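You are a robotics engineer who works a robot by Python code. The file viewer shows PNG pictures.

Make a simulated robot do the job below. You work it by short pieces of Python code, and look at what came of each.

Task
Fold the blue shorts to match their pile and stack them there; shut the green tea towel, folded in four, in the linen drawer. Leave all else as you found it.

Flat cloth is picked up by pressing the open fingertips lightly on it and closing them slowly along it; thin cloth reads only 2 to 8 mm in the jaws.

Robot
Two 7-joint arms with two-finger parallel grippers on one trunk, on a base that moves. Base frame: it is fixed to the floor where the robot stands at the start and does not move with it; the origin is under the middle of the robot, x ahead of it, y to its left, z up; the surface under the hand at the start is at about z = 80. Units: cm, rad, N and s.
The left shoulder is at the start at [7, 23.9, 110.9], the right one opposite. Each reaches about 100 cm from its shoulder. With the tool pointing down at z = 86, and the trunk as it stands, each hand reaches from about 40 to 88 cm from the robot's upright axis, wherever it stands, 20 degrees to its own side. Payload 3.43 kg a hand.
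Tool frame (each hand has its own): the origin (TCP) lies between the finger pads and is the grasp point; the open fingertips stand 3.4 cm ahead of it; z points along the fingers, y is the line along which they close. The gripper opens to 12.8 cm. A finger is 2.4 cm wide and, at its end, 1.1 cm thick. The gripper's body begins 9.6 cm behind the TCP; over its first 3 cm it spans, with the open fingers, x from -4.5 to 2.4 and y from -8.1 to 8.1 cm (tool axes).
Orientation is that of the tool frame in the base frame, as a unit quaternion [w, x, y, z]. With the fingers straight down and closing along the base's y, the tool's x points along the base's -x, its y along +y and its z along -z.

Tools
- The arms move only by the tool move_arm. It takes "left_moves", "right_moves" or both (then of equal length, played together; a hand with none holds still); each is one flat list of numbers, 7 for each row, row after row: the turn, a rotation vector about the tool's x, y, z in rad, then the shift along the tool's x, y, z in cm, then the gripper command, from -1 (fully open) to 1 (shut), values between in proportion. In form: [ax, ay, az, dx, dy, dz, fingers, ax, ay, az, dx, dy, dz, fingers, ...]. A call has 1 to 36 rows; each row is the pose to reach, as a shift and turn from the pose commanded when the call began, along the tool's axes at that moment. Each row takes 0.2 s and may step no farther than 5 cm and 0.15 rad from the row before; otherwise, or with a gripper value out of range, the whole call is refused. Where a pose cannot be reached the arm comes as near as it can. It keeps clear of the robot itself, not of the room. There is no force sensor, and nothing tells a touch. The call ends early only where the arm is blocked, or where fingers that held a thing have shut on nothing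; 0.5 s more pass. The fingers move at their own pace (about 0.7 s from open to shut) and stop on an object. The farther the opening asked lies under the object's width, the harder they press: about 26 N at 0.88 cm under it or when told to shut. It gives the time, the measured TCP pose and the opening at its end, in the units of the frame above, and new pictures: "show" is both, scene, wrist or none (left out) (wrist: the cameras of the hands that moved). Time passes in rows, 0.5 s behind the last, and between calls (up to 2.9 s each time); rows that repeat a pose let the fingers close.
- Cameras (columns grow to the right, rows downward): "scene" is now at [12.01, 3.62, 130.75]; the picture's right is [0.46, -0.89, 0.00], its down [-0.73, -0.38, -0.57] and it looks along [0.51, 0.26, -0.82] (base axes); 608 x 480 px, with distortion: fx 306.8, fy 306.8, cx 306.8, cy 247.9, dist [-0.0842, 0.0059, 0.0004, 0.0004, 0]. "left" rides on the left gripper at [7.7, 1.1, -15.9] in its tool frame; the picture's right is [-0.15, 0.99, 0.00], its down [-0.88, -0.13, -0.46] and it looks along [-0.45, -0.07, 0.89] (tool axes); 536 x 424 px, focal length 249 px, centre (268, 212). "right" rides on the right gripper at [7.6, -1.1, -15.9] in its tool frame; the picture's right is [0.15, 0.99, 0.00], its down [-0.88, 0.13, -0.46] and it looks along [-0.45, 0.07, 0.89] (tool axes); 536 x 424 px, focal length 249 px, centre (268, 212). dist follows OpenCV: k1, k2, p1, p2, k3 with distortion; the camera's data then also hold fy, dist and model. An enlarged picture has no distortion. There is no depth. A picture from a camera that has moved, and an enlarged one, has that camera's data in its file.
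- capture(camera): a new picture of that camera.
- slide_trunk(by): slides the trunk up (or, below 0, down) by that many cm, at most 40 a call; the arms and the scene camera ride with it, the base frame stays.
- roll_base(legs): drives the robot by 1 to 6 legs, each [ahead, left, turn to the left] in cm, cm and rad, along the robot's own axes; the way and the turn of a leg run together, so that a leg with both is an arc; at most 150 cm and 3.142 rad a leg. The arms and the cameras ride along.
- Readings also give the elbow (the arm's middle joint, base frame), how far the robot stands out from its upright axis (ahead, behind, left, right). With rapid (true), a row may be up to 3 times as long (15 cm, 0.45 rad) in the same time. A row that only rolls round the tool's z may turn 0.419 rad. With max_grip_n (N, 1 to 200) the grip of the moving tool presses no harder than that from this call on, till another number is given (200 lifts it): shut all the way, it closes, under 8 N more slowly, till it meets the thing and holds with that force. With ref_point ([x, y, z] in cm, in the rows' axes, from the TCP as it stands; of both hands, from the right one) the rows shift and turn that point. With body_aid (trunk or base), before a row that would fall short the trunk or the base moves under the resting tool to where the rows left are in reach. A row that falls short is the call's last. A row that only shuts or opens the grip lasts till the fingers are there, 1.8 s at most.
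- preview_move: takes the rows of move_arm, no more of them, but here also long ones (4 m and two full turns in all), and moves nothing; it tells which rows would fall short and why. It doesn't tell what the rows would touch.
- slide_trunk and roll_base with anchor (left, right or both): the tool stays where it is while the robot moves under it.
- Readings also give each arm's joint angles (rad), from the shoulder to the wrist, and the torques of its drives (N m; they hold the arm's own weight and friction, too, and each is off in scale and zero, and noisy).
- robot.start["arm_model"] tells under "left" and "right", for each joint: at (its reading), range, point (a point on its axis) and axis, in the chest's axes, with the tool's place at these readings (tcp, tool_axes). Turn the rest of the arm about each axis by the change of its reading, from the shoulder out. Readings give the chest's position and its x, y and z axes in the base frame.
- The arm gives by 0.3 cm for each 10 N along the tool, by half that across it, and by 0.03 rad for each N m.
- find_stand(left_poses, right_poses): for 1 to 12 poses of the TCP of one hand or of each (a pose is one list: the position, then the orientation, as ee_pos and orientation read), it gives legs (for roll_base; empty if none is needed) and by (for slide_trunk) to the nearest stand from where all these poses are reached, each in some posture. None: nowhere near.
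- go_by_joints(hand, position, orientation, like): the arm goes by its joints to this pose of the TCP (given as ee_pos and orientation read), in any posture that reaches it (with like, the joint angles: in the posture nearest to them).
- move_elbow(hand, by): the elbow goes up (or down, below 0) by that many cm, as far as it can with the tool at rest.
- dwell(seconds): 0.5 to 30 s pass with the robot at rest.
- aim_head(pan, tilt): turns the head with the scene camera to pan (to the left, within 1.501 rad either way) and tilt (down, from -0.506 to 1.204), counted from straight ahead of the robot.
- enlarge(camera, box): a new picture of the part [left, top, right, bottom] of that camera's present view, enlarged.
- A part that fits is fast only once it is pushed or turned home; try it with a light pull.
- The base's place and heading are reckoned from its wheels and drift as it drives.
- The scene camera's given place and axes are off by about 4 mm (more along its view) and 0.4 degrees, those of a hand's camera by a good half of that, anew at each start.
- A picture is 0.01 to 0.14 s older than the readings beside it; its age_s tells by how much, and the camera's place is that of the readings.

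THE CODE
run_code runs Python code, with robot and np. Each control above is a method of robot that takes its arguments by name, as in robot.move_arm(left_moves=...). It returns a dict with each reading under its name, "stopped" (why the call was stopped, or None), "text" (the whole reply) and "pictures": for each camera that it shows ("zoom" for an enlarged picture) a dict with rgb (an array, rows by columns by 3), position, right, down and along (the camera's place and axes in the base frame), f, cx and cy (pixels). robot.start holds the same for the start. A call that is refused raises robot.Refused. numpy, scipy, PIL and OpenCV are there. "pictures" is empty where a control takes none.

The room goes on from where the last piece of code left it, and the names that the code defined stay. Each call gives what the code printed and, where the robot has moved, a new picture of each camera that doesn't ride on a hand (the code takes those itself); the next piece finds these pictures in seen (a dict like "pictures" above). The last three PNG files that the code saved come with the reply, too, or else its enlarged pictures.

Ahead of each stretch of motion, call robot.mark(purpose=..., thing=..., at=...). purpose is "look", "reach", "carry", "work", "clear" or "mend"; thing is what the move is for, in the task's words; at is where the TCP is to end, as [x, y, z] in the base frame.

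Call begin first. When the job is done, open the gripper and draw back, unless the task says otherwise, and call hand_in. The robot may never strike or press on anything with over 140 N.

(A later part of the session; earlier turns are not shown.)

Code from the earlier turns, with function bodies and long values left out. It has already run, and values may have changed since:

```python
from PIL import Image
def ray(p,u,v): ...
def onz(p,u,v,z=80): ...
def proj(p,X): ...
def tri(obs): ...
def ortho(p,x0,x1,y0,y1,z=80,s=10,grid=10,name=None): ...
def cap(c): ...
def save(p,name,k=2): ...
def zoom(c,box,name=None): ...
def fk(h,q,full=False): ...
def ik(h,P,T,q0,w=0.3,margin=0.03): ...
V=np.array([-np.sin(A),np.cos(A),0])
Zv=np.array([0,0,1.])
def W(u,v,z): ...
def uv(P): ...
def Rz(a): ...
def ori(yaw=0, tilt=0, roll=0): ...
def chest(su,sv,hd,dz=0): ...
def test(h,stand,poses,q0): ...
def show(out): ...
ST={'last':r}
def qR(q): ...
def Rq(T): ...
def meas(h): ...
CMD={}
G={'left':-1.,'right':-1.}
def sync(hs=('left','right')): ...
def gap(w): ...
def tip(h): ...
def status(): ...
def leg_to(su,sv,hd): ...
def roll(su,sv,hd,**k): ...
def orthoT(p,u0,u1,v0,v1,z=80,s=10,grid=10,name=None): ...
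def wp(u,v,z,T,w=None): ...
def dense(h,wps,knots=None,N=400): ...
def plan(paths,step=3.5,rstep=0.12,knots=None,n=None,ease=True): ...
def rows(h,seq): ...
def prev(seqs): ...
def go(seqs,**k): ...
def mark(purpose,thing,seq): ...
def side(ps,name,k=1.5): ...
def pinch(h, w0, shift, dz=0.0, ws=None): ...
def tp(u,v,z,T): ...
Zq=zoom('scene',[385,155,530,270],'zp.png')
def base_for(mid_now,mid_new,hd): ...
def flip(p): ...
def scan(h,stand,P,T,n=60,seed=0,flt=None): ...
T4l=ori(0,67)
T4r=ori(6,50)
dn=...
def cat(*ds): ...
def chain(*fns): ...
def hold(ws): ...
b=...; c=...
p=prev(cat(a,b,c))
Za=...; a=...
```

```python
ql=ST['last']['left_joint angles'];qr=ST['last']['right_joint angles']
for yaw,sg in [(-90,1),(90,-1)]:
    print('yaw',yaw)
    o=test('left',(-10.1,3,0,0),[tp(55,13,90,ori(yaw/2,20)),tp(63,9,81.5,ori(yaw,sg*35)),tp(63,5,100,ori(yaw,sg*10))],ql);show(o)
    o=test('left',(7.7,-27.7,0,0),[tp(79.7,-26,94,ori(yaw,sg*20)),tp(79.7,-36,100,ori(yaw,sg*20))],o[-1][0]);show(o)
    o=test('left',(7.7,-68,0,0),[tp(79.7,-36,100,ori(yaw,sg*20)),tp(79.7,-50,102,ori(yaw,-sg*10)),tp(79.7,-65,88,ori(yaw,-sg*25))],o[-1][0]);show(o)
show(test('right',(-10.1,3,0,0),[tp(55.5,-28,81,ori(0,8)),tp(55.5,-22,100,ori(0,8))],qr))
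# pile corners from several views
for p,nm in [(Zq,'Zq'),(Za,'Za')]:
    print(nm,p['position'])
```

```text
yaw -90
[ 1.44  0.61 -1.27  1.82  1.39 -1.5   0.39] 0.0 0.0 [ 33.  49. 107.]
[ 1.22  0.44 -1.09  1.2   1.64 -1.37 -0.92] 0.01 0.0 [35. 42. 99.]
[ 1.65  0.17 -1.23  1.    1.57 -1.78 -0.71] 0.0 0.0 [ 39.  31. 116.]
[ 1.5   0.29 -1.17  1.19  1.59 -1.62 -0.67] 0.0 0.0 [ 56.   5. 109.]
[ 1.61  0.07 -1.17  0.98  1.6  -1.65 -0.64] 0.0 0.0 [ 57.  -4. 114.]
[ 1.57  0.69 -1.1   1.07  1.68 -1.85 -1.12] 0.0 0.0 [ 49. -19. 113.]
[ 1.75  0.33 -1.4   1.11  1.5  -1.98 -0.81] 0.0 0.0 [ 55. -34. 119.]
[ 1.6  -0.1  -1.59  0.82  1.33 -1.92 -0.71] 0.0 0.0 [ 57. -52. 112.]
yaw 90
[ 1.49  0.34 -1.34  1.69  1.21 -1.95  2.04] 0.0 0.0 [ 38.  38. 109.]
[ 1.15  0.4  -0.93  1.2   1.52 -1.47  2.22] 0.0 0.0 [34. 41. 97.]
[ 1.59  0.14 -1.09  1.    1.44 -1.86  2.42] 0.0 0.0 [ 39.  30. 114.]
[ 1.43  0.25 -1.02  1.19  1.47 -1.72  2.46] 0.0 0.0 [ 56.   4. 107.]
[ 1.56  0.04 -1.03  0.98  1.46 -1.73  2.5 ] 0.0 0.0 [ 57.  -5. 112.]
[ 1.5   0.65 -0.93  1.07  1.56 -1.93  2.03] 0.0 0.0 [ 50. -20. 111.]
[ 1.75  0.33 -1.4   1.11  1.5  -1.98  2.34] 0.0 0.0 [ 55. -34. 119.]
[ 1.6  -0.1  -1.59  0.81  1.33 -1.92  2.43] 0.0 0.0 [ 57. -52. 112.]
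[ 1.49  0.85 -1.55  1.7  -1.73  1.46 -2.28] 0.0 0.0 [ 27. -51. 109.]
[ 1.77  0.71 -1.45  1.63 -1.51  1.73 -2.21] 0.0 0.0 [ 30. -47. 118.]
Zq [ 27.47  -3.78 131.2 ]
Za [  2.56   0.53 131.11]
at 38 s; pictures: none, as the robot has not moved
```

```python
TL=ori(90,-30);TR=ori(0,8)
sq=plan({'left':[wp(58,12.5,91,ori(60,-8),7),wp(63,9.5,84.5,TL,7)],'right':[wp(51.5,-30.5,90,ori(2,12),6.2),wp(55.5,-28,84,TR,6.2)]},step=3.5,rstep=0.14)
p=prev(sq)
if 'every row' in p['text']:
    mark('reach','blue shorts',sq['left'])
    r=go(sq,show='wrist')
    L1=r['pictures']['left'];R1=r['pictures']['right']
    side([flip(L1),flip(R1)],'w.png')
    a=orthoT(L1,48,78,-6,20,z=80.9,s=22,grid=2);b=orthoT(R1,40,70,-40,-14,z=80.9,s=22,grid=2)
    Image.fromarray(np.hstack([a,b])).save('o0.png')
```

```text
16 rows; every row is in reach
t 41.4 stopped None
left tip uvz [62.96  9.54 84.54] dev [-0.04  0.03  0.05] 0.002 w 6.91 q [ 1.3   0.45 -1.11  1.26  1.61 -1.45  2.31] el [ 36.  43. 101.]
right tip uvz [ 55.46 -27.95  84.06] dev [-0.04  0.04  0.06] 0.004 w 5.98 q [ 1.55  0.86 -1.52  1.73 -1.69  1.51 -2.27] el [ 27. -51. 110.]
base [-10.1   3.    0. ] 0.0 chest z 110.58
at 41 s; pictures: scene, w.png, o0.png
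```

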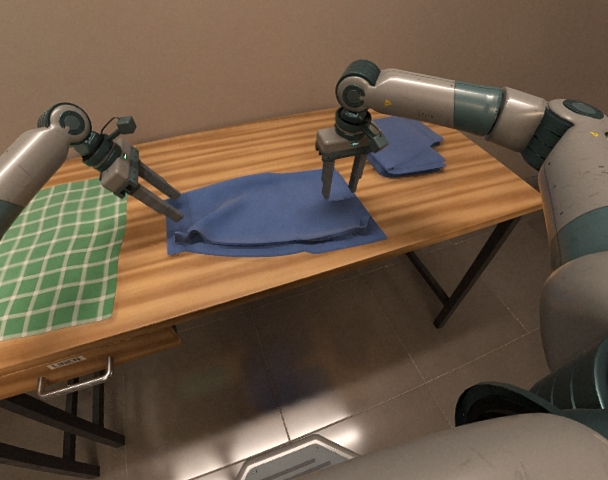

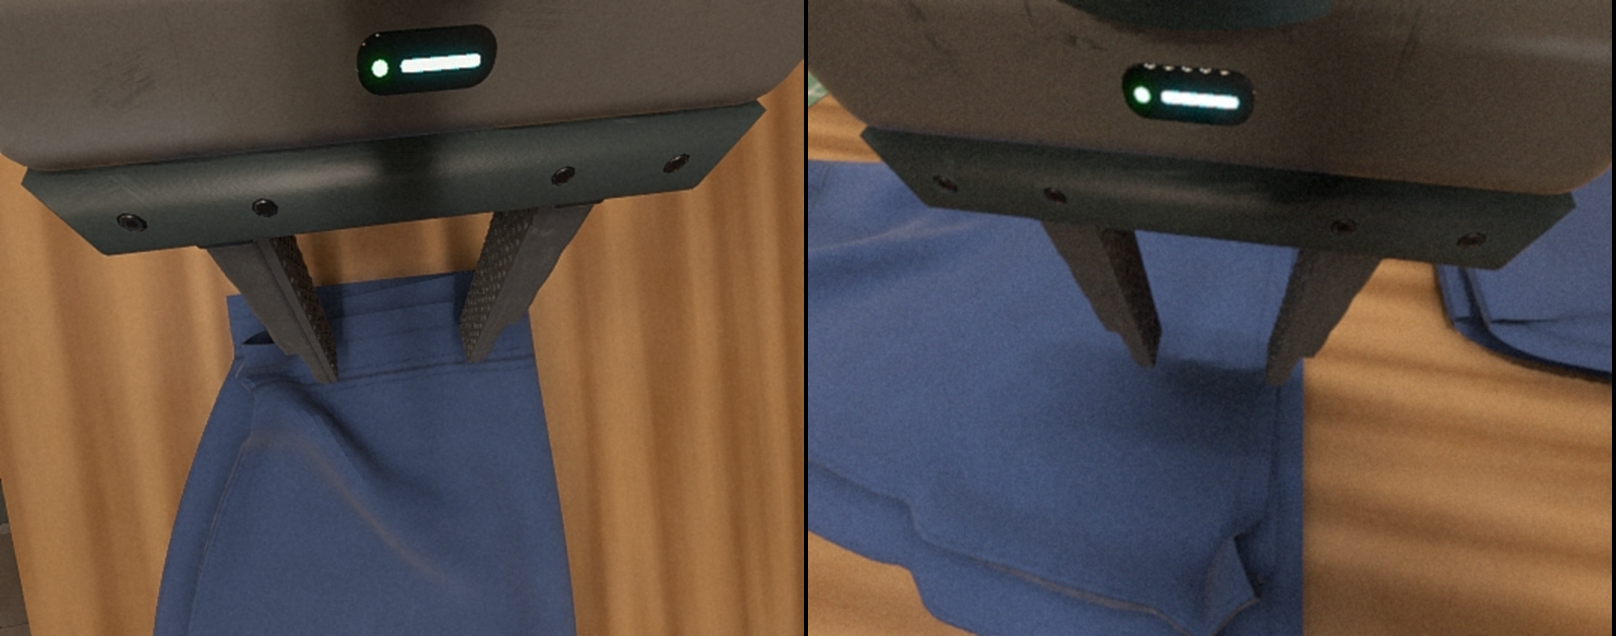

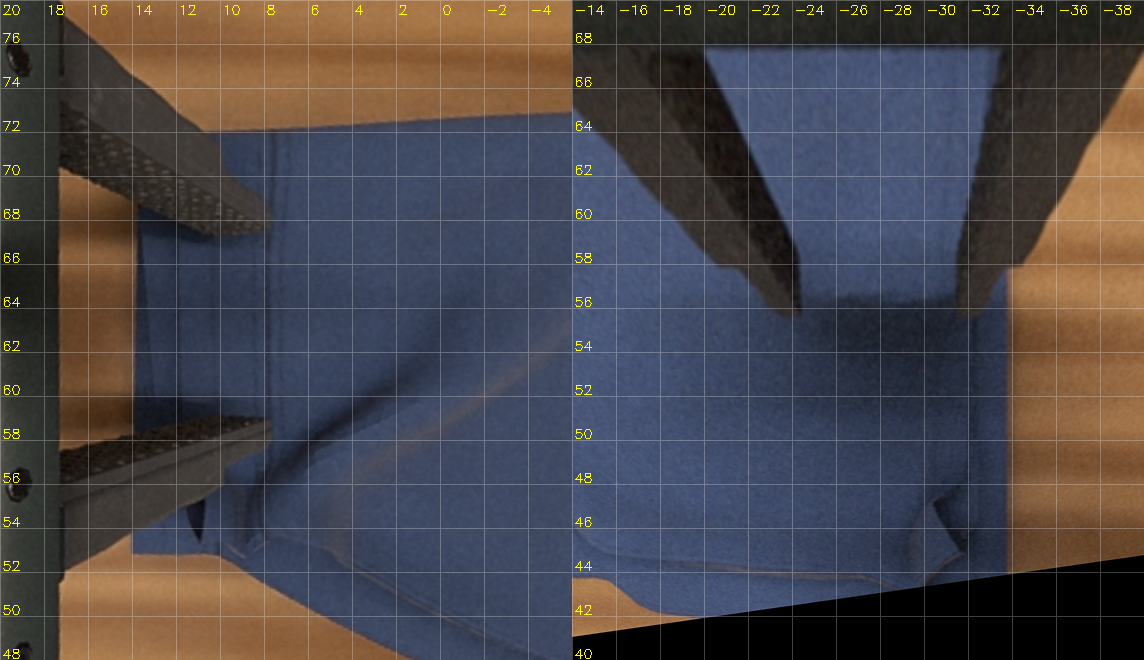

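```python
sq=plan({'left':[wp(62.6,9.7,80.6,TL)],'right':[wp(55.5,-28.3,80.2,TR)]},step=1.1)
mark('reach','blue shorts',sq['left'])
tq0={h:np.array(ST['last'][h+'_joint torques']) for h in G}
r=go(sq,show='wrist')
for h in G: print(h,tq0[h],r[h+'_joint torques'])
side([flip(r['pictures']['left']),flip(r['pictures']['right'])],'w.png')
```

```text
t 42.9 stopped None
left tip uvz [62.56  9.69 81.19] dev [-0.05  0.    0.58] 0.008 w 6.88 q [ 1.25  0.46 -1.12  1.27  1.59 -1.41  2.29] el [35. 43. 99.]
right tip uvz [ 55.43 -28.2   80.62] dev [-0.08  0.1   0.42] 0.006 w 5.98 q [ 1.49  0.86 -1.54  1.73 -1.74  1.46 -2.27] el [ 27. -52. 108.]
base [-10.1   3.    0. ] 0.0 chest z 110.63
left [23.31  1.4  12.8   5.62  0.45  0.54  0.1 ] [17.58, 1.68, 6.72, 4.74, -0.1, -0.87, 0.07]
right [22.99  1.31  9.38  1.43 -0.16 -0.31  0.22] [19.87, 1.98, 7.41, 1.84, 0.25, 0.12, 0.12]
at 43 s; pictures: scene, w.png
```

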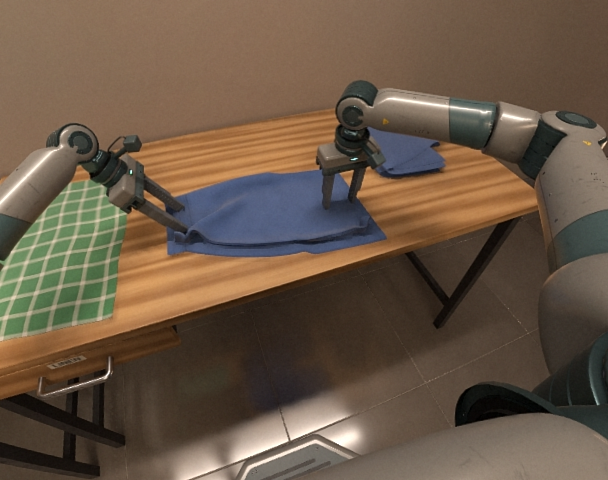

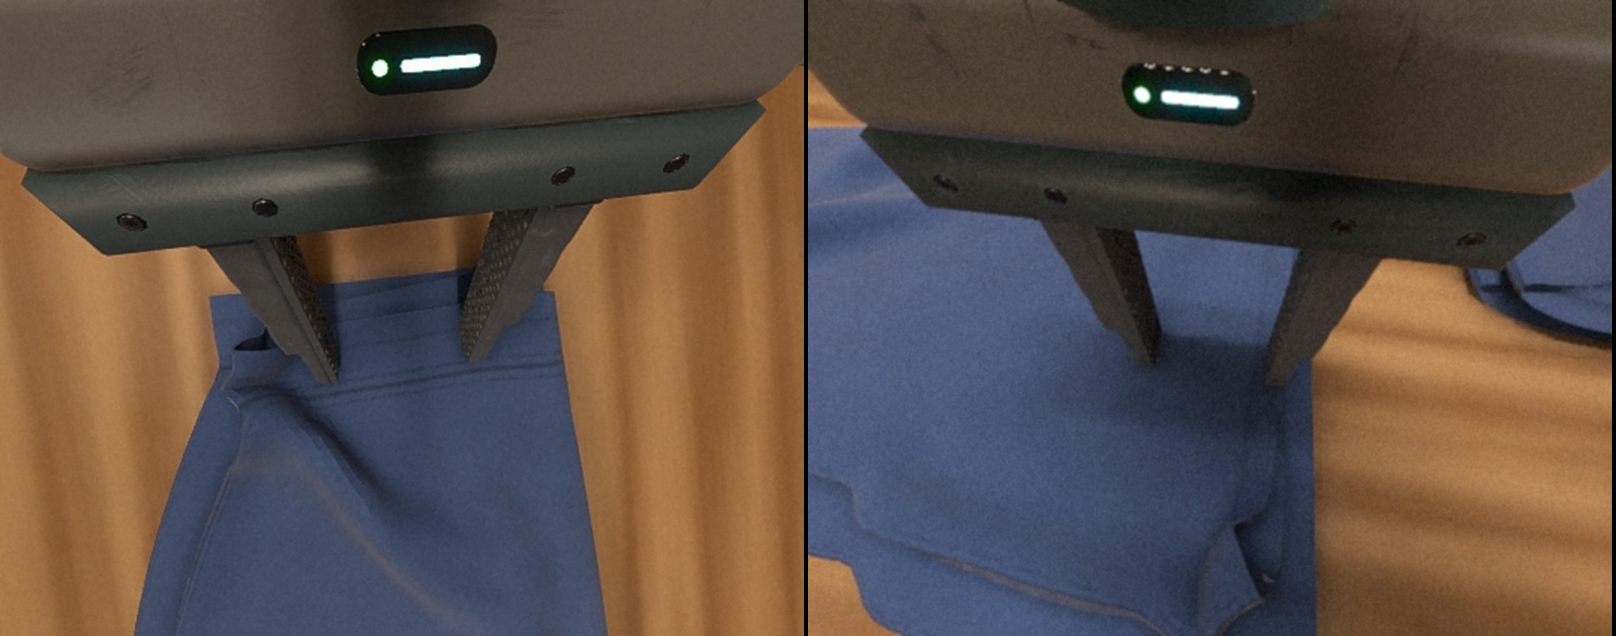

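```python
def pinch2(h,w0,w1,n,shift=np.zeros(3),dz=0.0):
    P,T=CMD[h]
    ws=np.linspace(w0,w1,n+1)[1:]
    seq=[(P+shift*(w0-w)/2+Zv*dz*min(1,(i+1)/2),T,gap(w)) for i,w in enumerate(ws)]
    return seq+[(seq[-1][0],T,1.)]
sq={'left':pinch2('left',7,1.9,8,dz=0.1),'right':pinch2('right',6,1.9,8,V)}
mark('work','blue shorts',sq['left'])
r=go(sq,show='wrist')
side([flip(r['pictures']['left']),flip(r['pictures']['right'])],'w.png')
side([zoom('scene',[150,180,250,265]),zoom('scene',[290,160,400,250])],'z.png',1.3)
```

```text
t 45.8 stopped None
left tip uvz [62.54  9.69 81.22] dev [-0.06  0.01  0.51] 0.008 w 1.08 q [ 1.25  0.45 -1.11  1.27  1.59 -1.41  2.29] el [35. 43. 99.]
right tip uvz [ 55.46 -26.24  80.59] dev [-0.05  0.02  0.39] 0.006 w 0.36 q [ 1.49  0.83 -1.54  1.74 -1.74  1.47 -2.23] el [ 28. -51. 108.]
base [-10.1   3.    0. ] -0.1 chest z 110.59
at 46 s; pictures: scene, w.png, z.png
```

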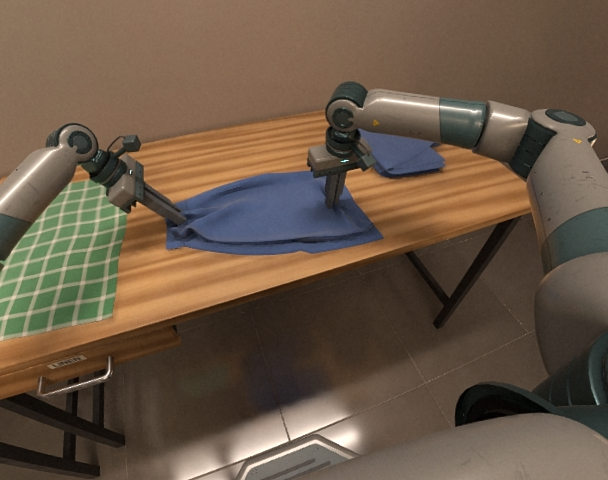

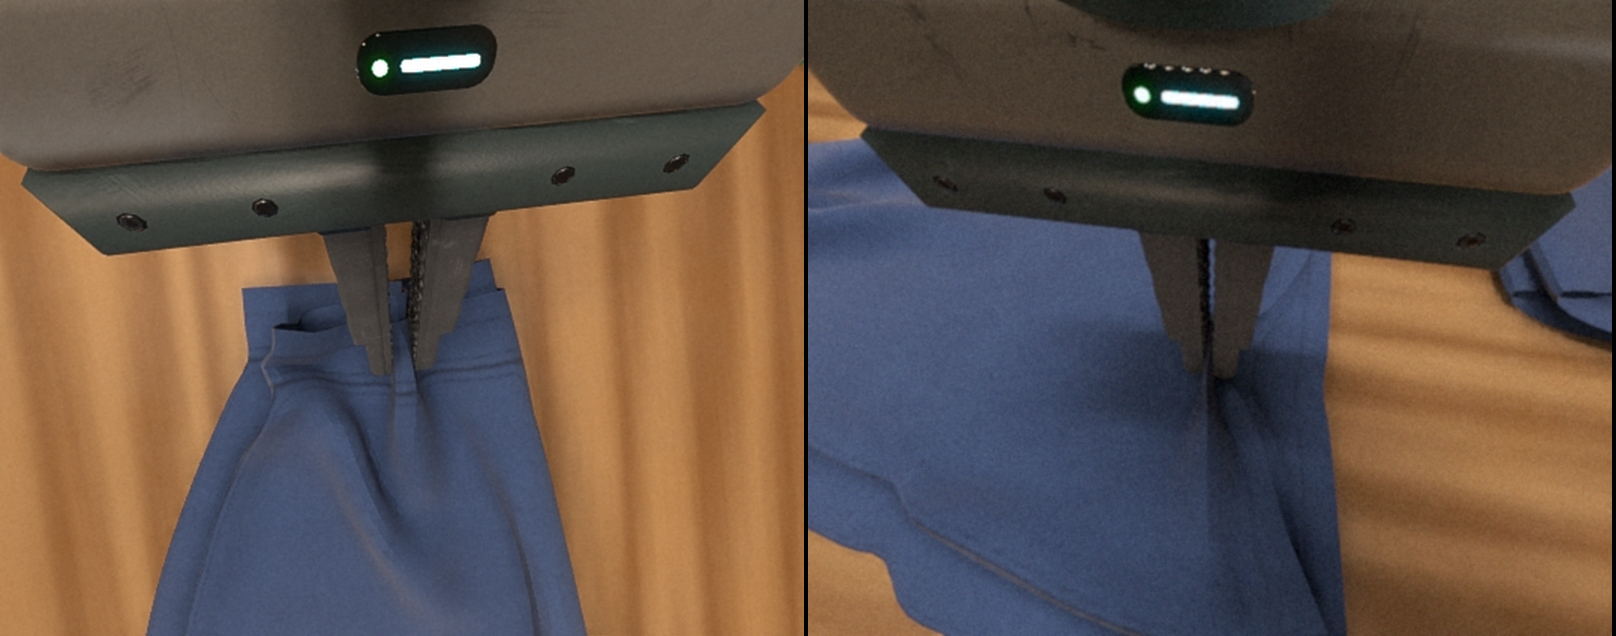

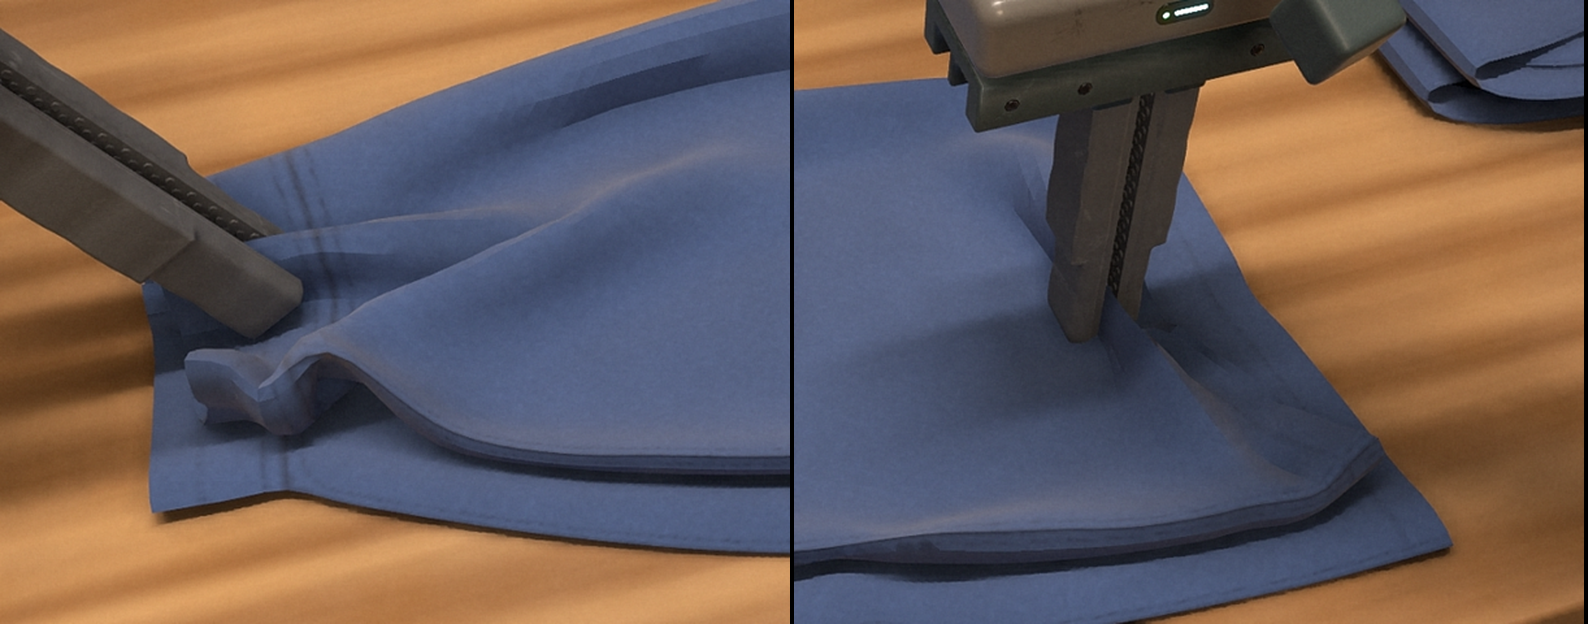

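```python
Zl=zoom('left',[185,140,385,260]);Zr=zoom('right',[160,90,340,270])
Image.fromarray(flip(Zl)['rgb']).resize((1072,848),Image.LANCZOS).save('z1.png')
Image.fromarray(flip(Zr)['rgb']).resize((1072,848),Image.LANCZOS).save('z2.png')
a=orthoT(Zl,48,78,-6,20,z=80.6,s=22,grid=2);b=orthoT(cap('right'),40,70,-40,-14,z=80.6,s=22,grid=2)
Image.fromarray(np.hstack([a,b])).save('o0.png')
```

```text
at 46 s; pictures: z1.png, z2.png, o0.png
```

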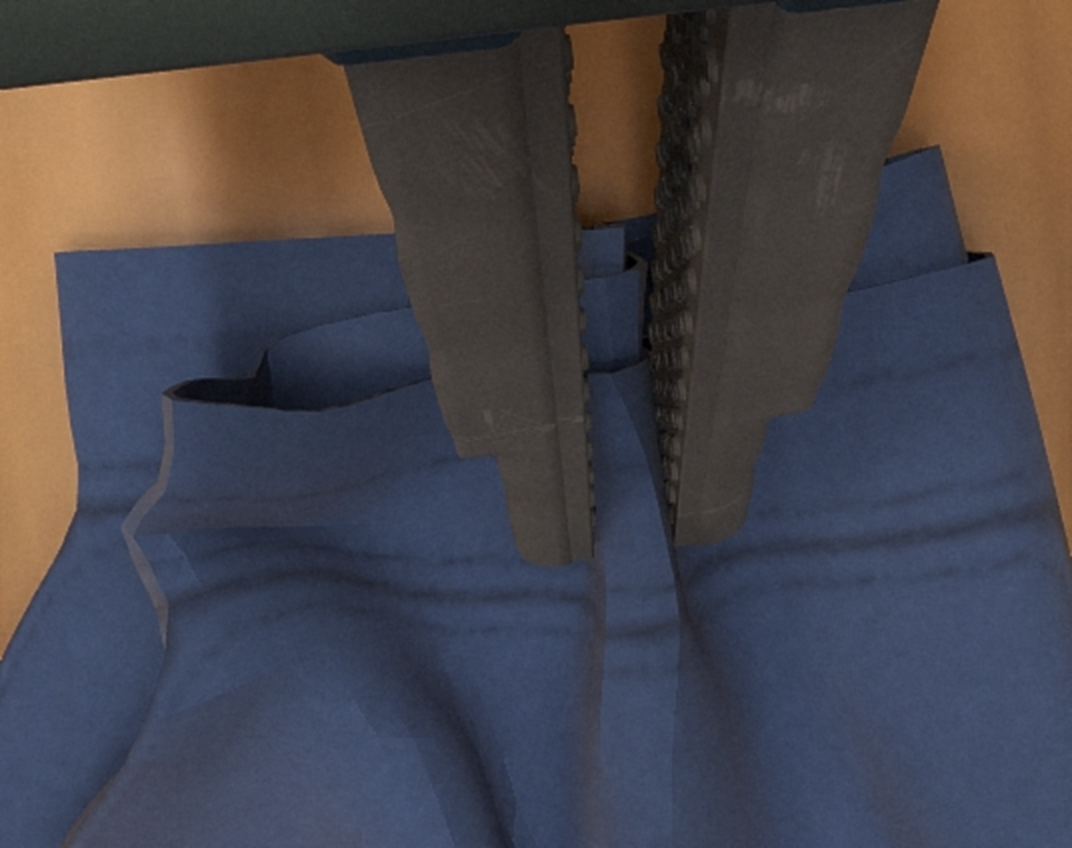

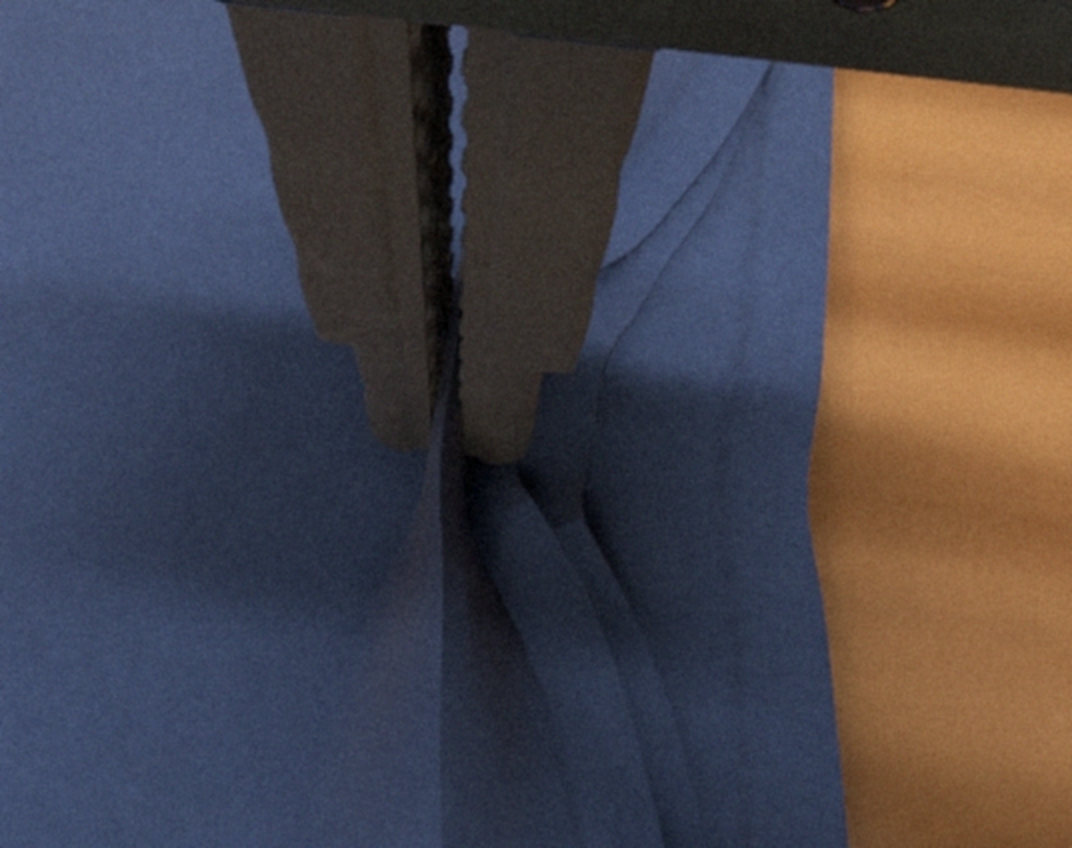

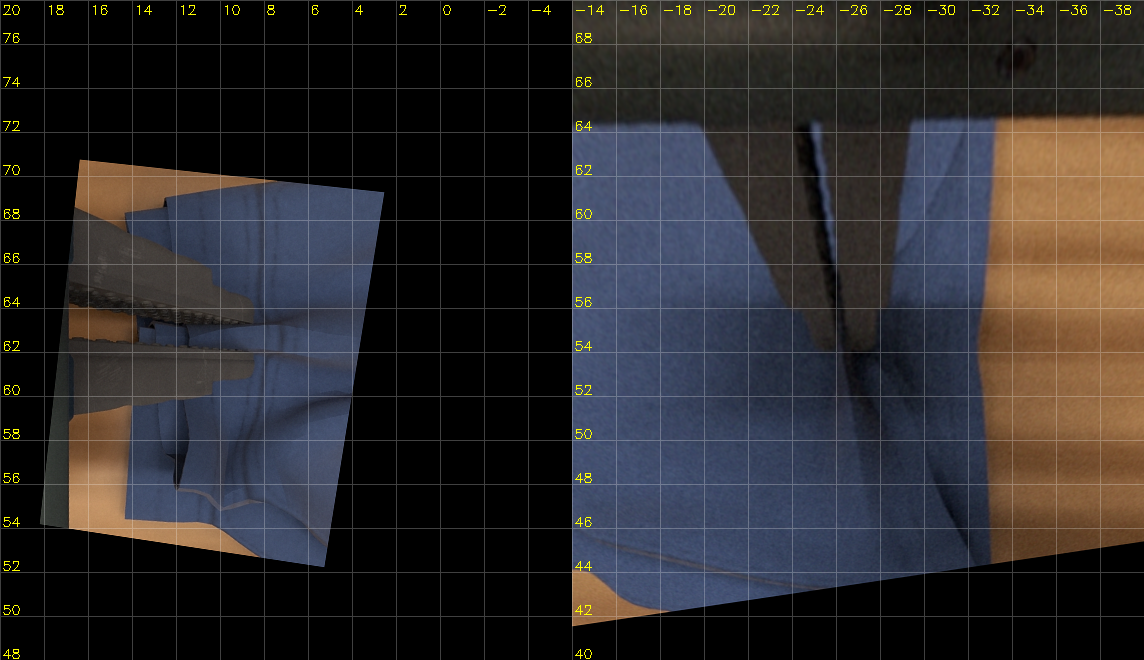

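```python
def row(u,v,z,T,w): 
    P,T,_=wp(u,v,z,T);return (P,T,gap(w))
sq={'right':[row(55.5,-26.5,81.4,TR,2),row(55.5,-27.4,81.7,TR,5.5),row(55.5,-27.9,81.6,TR,7),row(55.5,-27.9,80.6,TR,7),row(55.5,-27.9,79.85,TR,7)]}
mark('mend','blue shorts',sq['right'])
r=go(sq,show='wrist')
Zr=zoom('right',[160,90,380,270])
Image.fromarray(flip(Zr)['rgb']).resize((1072,848),Image.LANCZOS).save('z2.png')
zoom('scene',[290,160,400,250],'z.png');
```

```text
t 47.3 stopped None
left tip uvz [62.54  9.7  81.22] dev [-0.07  0.03  0.51] 0.008 w 1.08 q [ 1.25  0.45 -1.11  1.27  1.59 -1.41  2.29] el [35. 43. 99.]
right tip uvz [ 55.44 -27.8   80.53] dev [-0.08  0.08  0.67] 0.009 w 6.98 q [ 1.48  0.86 -1.53  1.73 -1.74  1.46 -2.27] el [ 27. -51. 108.]
base [-10.1   3.    0. ] -0.1 chest z 110.61
at 47 s; pictures: scene, z2.png, z.png
```

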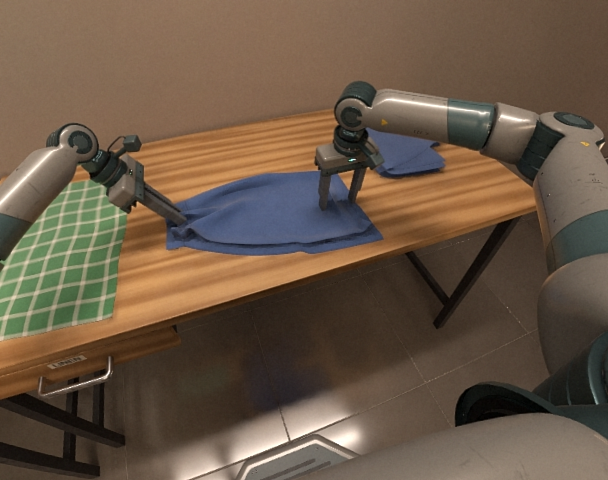

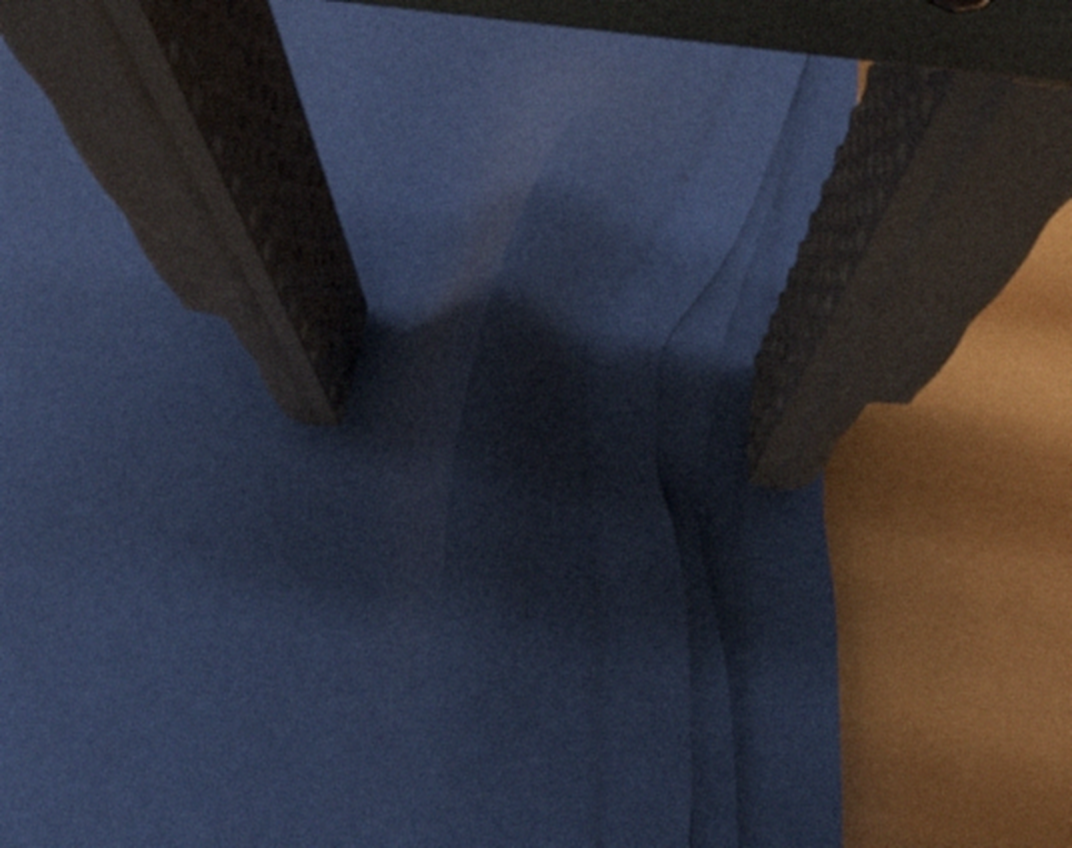

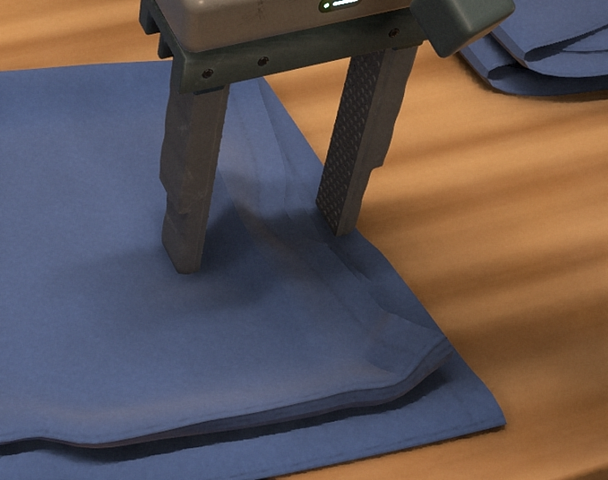

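```python
ws=np.linspace(7,1.9,9)
seq=[row(55.5,-27.9,79.8,ori(0,8,-1.7),7)]
for w in ws[1:]:
    seq.append(row(55.5,-27.9+(7-w)/2,79.8,ori(0,8,-1.7*8.1/(w+1.1)*(0.85 if w<4 else 1)),w))
seq.append((seq[-1][0],seq[-1][1],1.))
sq={'right':seq}
mark('work','blue shorts',sq['right'])
r=go(sq,show='wrist')
Zr=zoom('right',[160,90,380,270])
Image.fromarray(flip(Zr)['rgb']).resize((1072,848),Image.LANCZOS).save('z2.png')
zoom('scene',[290,160,400,250],'z.png');
```

```text
t 50.1 stopped None
left tip uvz [62.54  9.7  81.22] dev [-0.06  0.02  0.51] 0.006 w 1.08 q [ 1.25  0.45 -1.11  1.26  1.59 -1.41  2.28] el [35. 43. 99.]
right tip uvz [ 55.5  -25.44  80.54] dev [-0.02 -0.08  0.74] 0.006 w 1.08 q [ 1.47  0.84 -1.51  1.73 -1.71  1.43 -2.26] el [ 27. -51. 108.]
base [-10.1   3.    0. ] -0.1 chest z 110.59
at 50 s; pictures: scene, z2.png, z.png
```

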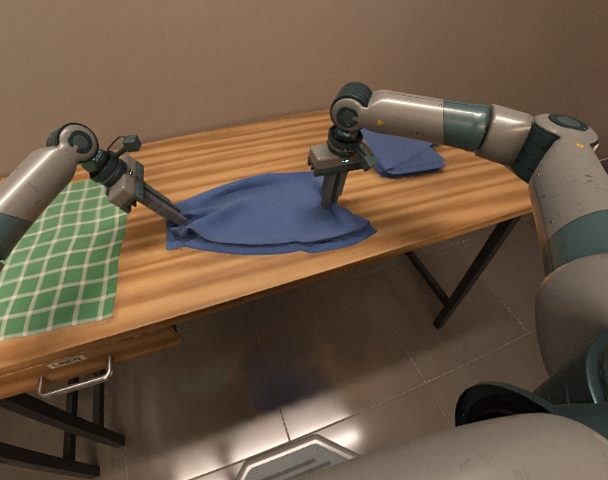

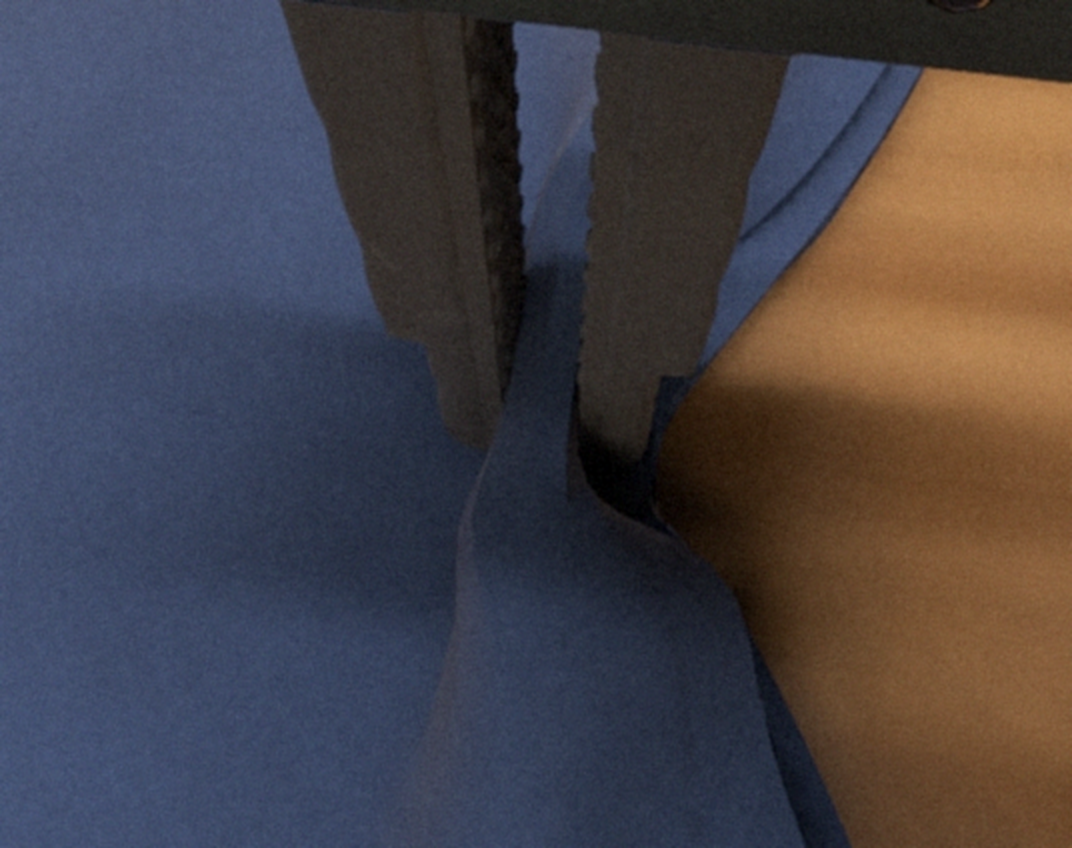

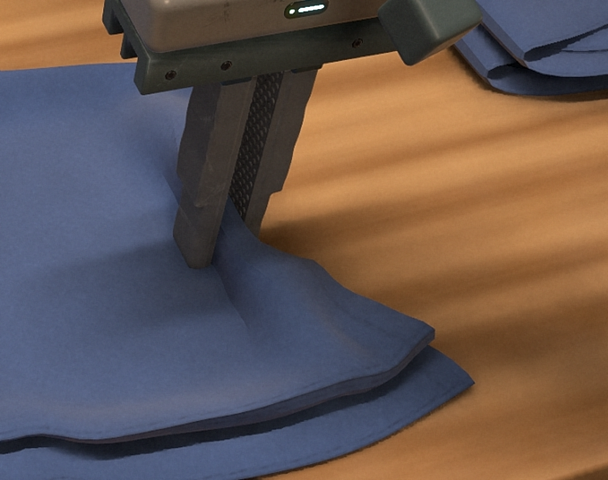

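```python
TL2=ori(90,-12);TR2=ori(0,8,0)
sq=plan({'left':[wp(62.5,8.3,87,ori(90,-24)),wp(62.5,6,98,TL2)],'right':[wp(55.5,-25,86.5,TR2),wp(55.5,-24.2,98,TR2)]},step=2.2)
p=prev(sq)
if 'every row' in p['text']:
    mark('carry','blue shorts',sq['left'])
    r=go(sq,show='wrist')
    side([flip(r['pictures']['left']),flip(r['pictures']['right'])],'w.png')
    zoom('scene',[140,90,420,300],'z.png')
```

```text
10 rows; every row is in reach
t 52.6 stopped None
left tip uvz [62.44  6.01 98.06] dev [-0.07  0.01  0.05] 0.004 w 1.04 q [ 1.61  0.24 -1.2   1.14  1.57 -1.76  2.48] el [ 39.  34. 113.]
right tip uvz [ 55.45 -24.16  97.96] dev [-0.05  0.04 -0.04] 0.002 w 0.97 q [ 1.74  0.76 -1.44  1.68 -1.53  1.72 -2.22] el [ 29. -48. 117.]
base [-10.1   3.    0. ] 0.0 chest z 110.54
at 53 s; pictures: scene, w.png, z.png
```

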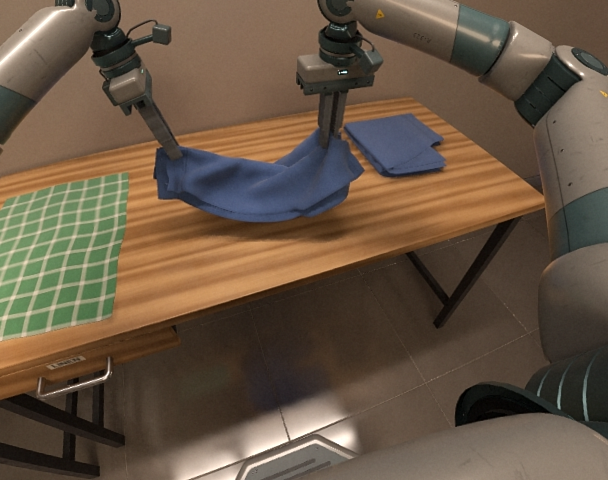

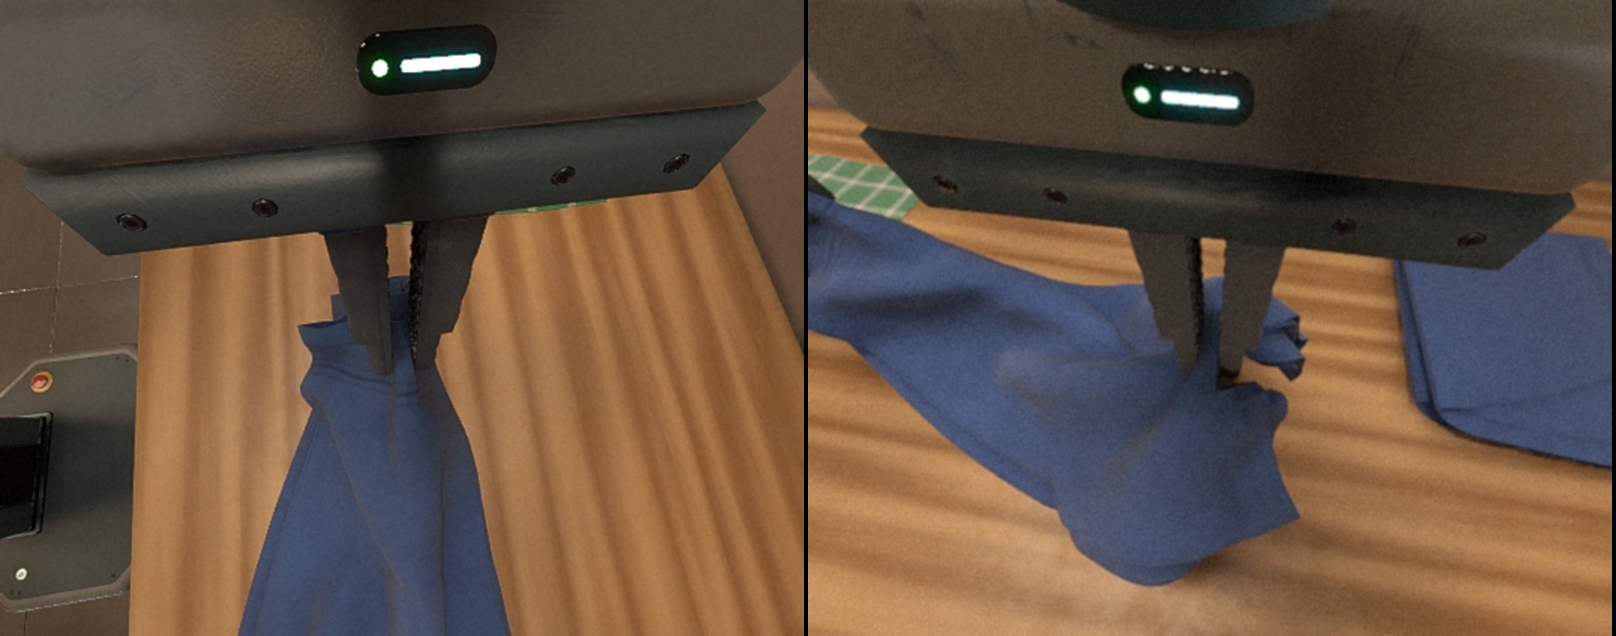

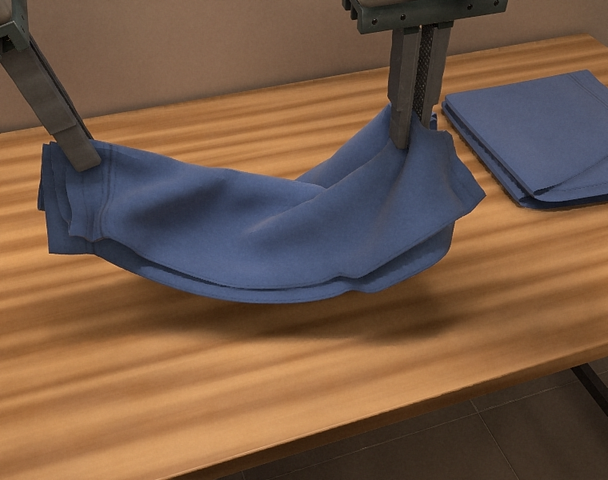

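```python
TL2=ori(90,-22);TR2=ori(0,8,-14)
sq=plan({'left':[wp(62.5,-1,105,TL2)],'right':[wp(55.5,-17.5,103,TR2)]},step=2.0)
p=prev(sq)
if 'every row' in p['text']:
    mark('carry','blue shorts',sq['left'])
    r=go(sq,show='wrist')
    side([flip(r['pictures']['left']),flip(r['pictures']['right'])],'w.png')
    zoom('scene',[140,70,420,280],'z.png')
```

```text
7 rows; every row is in reach
t 55.4 stopped None
left tip uvz [ 62.47  -0.96 105.02] dev [-0.03  0.04  0.02] 0.003 w 1.04 q [ 1.67  0.15 -1.11  1.02  1.65 -1.72  2.5 ] el [ 39.  30. 116.]
right tip uvz [ 55.46 -17.48 103.03] dev [-0.05  0.01  0.02] 0.003 w 0.94 q [ 1.75  0.73 -1.34  1.63 -1.38  1.63 -2.21] el [ 30. -48. 118.]
base [-10.1   3.    0. ] 0.0 chest z 110.57
at 56 s; pictures: scene, w.png, z.png
```

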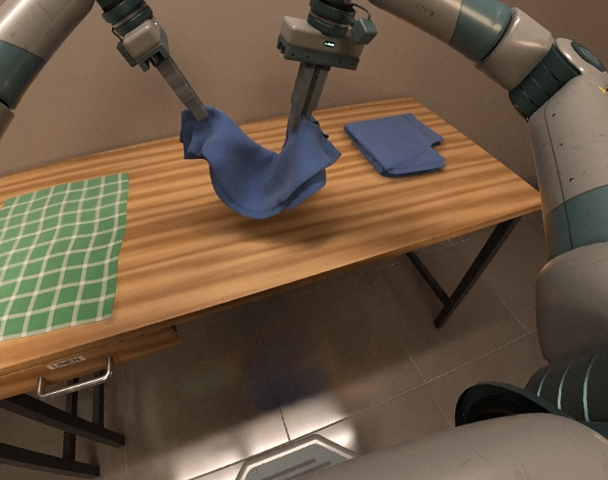

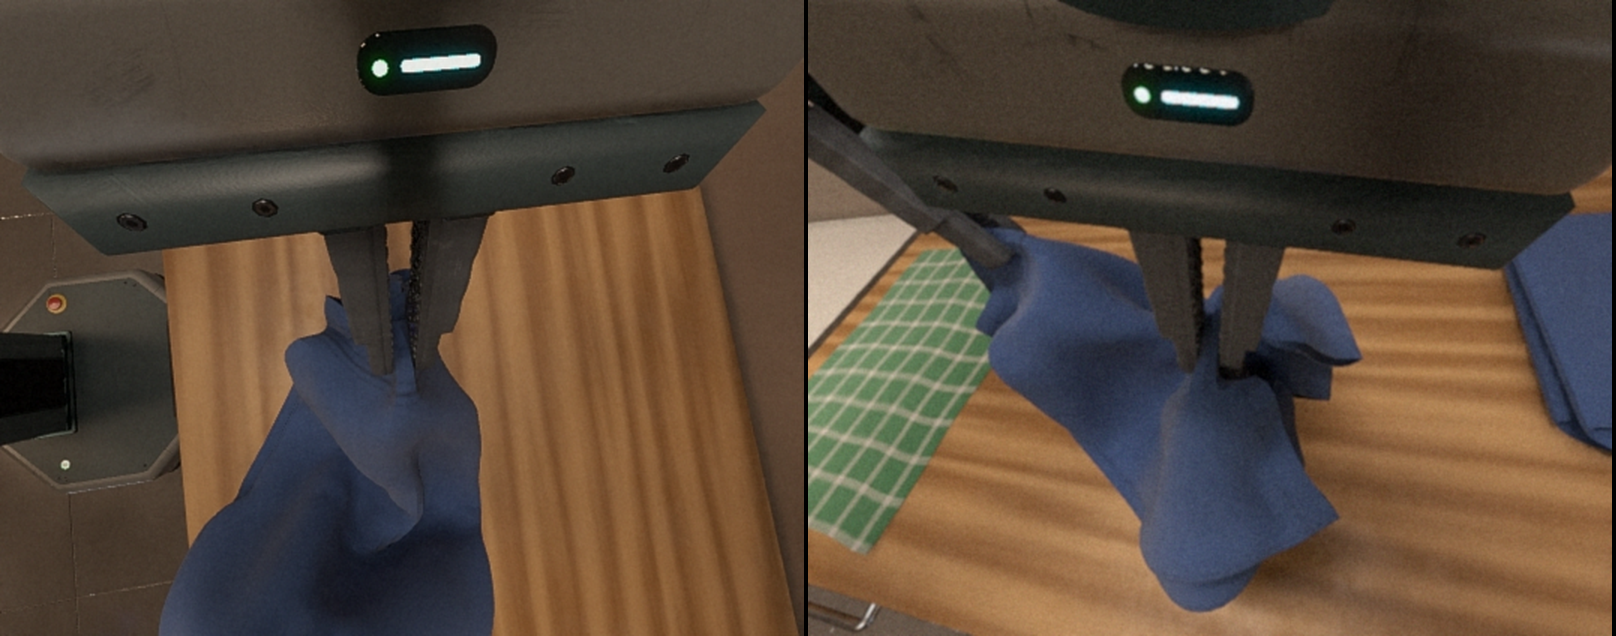

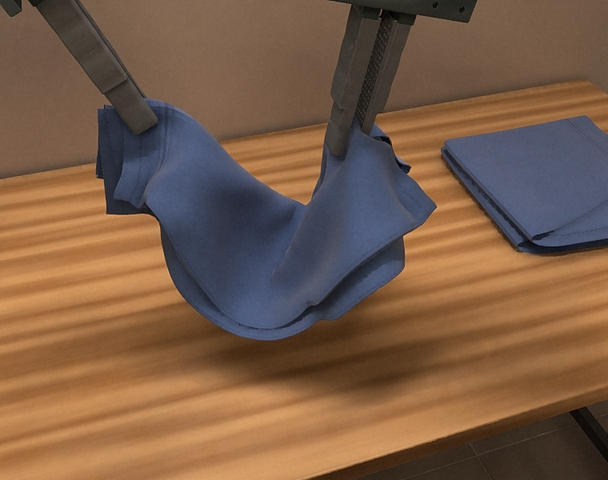

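```python
S=cap('scene')
o,d=ray(S,255,218);o=uv(o);d=uv(d)
for u_ in (44,47,50): print((o+d*(u_-o[0])/d[0]).round(1))
Zs=zoom('scene',[335,100,455,190],'z.png')
Zr=zoom('right',[0,90,110,300]);Image.fromarray(Zr['rgb']).save('z2.png')
print(Zr['rgb'].shape)
```

```text
[44.  -5.3 92.9]
[47.  -5.6 90.1]
[50.  -6.  87.3]
(424, 536, 3)
at 56 s; pictures: z.png, z2.png
```

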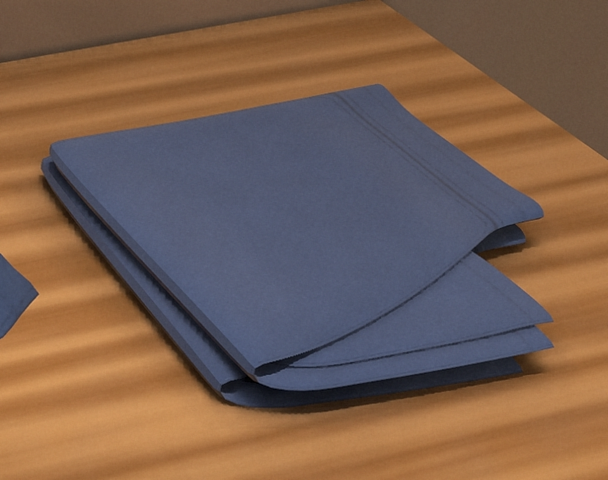

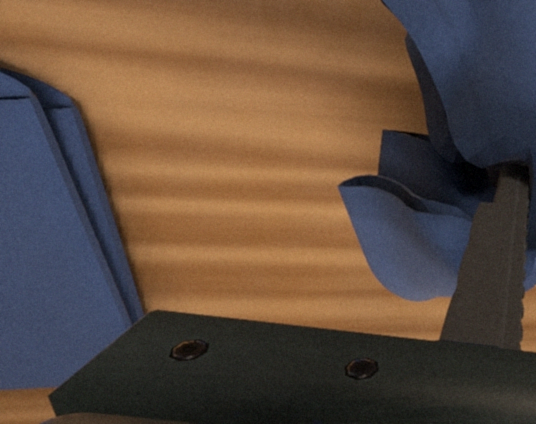

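```python
for nm,a,b in [('waist far',(385,60),(380,85)),('waist near',(552,238),(543,217)),('fold far',(42,99),(52,146)),('fold near',(222,398),(256,370)),('hem up',(556,373),(553,321)),('hem low',(554,404),(553,346)),('hem bottom',(512,423),(521,371)),('waist bottom',(527,257),(526,240))]:
    X,e=tri([(Zq,*a),(Zs,*b)]);print(nm,uv(X).round(1),e, uv(onz(Zq,*a,83)).round(1))
print(uv(tri([(Zq,222,398),(Zs,256,370),(Zr,30,95)])[0]))
```

```text
waist far [ 88.9 -71.3  82.6] [0.04, 0.04] [ 88.4 -70.8  83. ]
waist near [ 70.1 -71.2  82.3] [0.04, 0.04] [ 69.5 -70.4  83. ]
fold far [ 89.  -45.5  82.5] [0.06, 0.06] [ 88.3 -45.2  83. ]
fold near [ 61.6 -45.3  82.4] [0.03, 0.03] [ 61.2 -44.9  83. ]
hem up [ 60.2 -64.5  82.2] [0.01, 0.01] [ 59.6 -63.6  83. ]
hem low [ 58.4 -63.2  81.9] [0.01, 0.01] [ 57.7 -62.1  83. ]
hem bottom [ 58.5 -61.6  80.5] [0.02, 0.02] [ 56.9 -59.   83. ]
waist bottom [ 70.2 -70.6  80.7] [0.01, 0.01] [ 68.2 -67.9  83. ]
[ 61.55474518 -45.36611206  82.47657728]
at 56 s; pictures: none, as the robot has not moved
```

```python
robot.mark(purpose='carry',thing='blue shorts',at=W(79.2,-37,108).round(1).tolist())
r=roll(-10.1+16.7,3-37.5,0)
S5=r['pictures']['scene']
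Lc=cap('left');Rc=cap('right')
side([flip(Lc),flip(Rc)],'w.png')
zoom('scene',[140,70,420,280],'z.png')
a=orthoT(S5,30,115,-95,0,z=82.3,name='o0.png')
```

```text
t 59.6 stopped None
left tip uvz [ 79.27 -37.   105.01] dev [0. 0. 0.] 0.0 w 1.04 q [ 1.67  0.15 -1.11  1.01  1.65 -1.72  2.5 ] el [ 55.  -6. 116.]
right tip uvz [ 72.47 -53.59 102.98] dev [0. 0. 0.] 0.0 w 0.94 q [ 1.75  0.73 -1.34  1.63 -1.38  1.63 -2.21] el [ 47. -84. 117.]
base [  6.5 -34.5   0. ] 0.8 chest z 110.57
at 60 s; pictures: scene, w.png, z.png, o0.png
```

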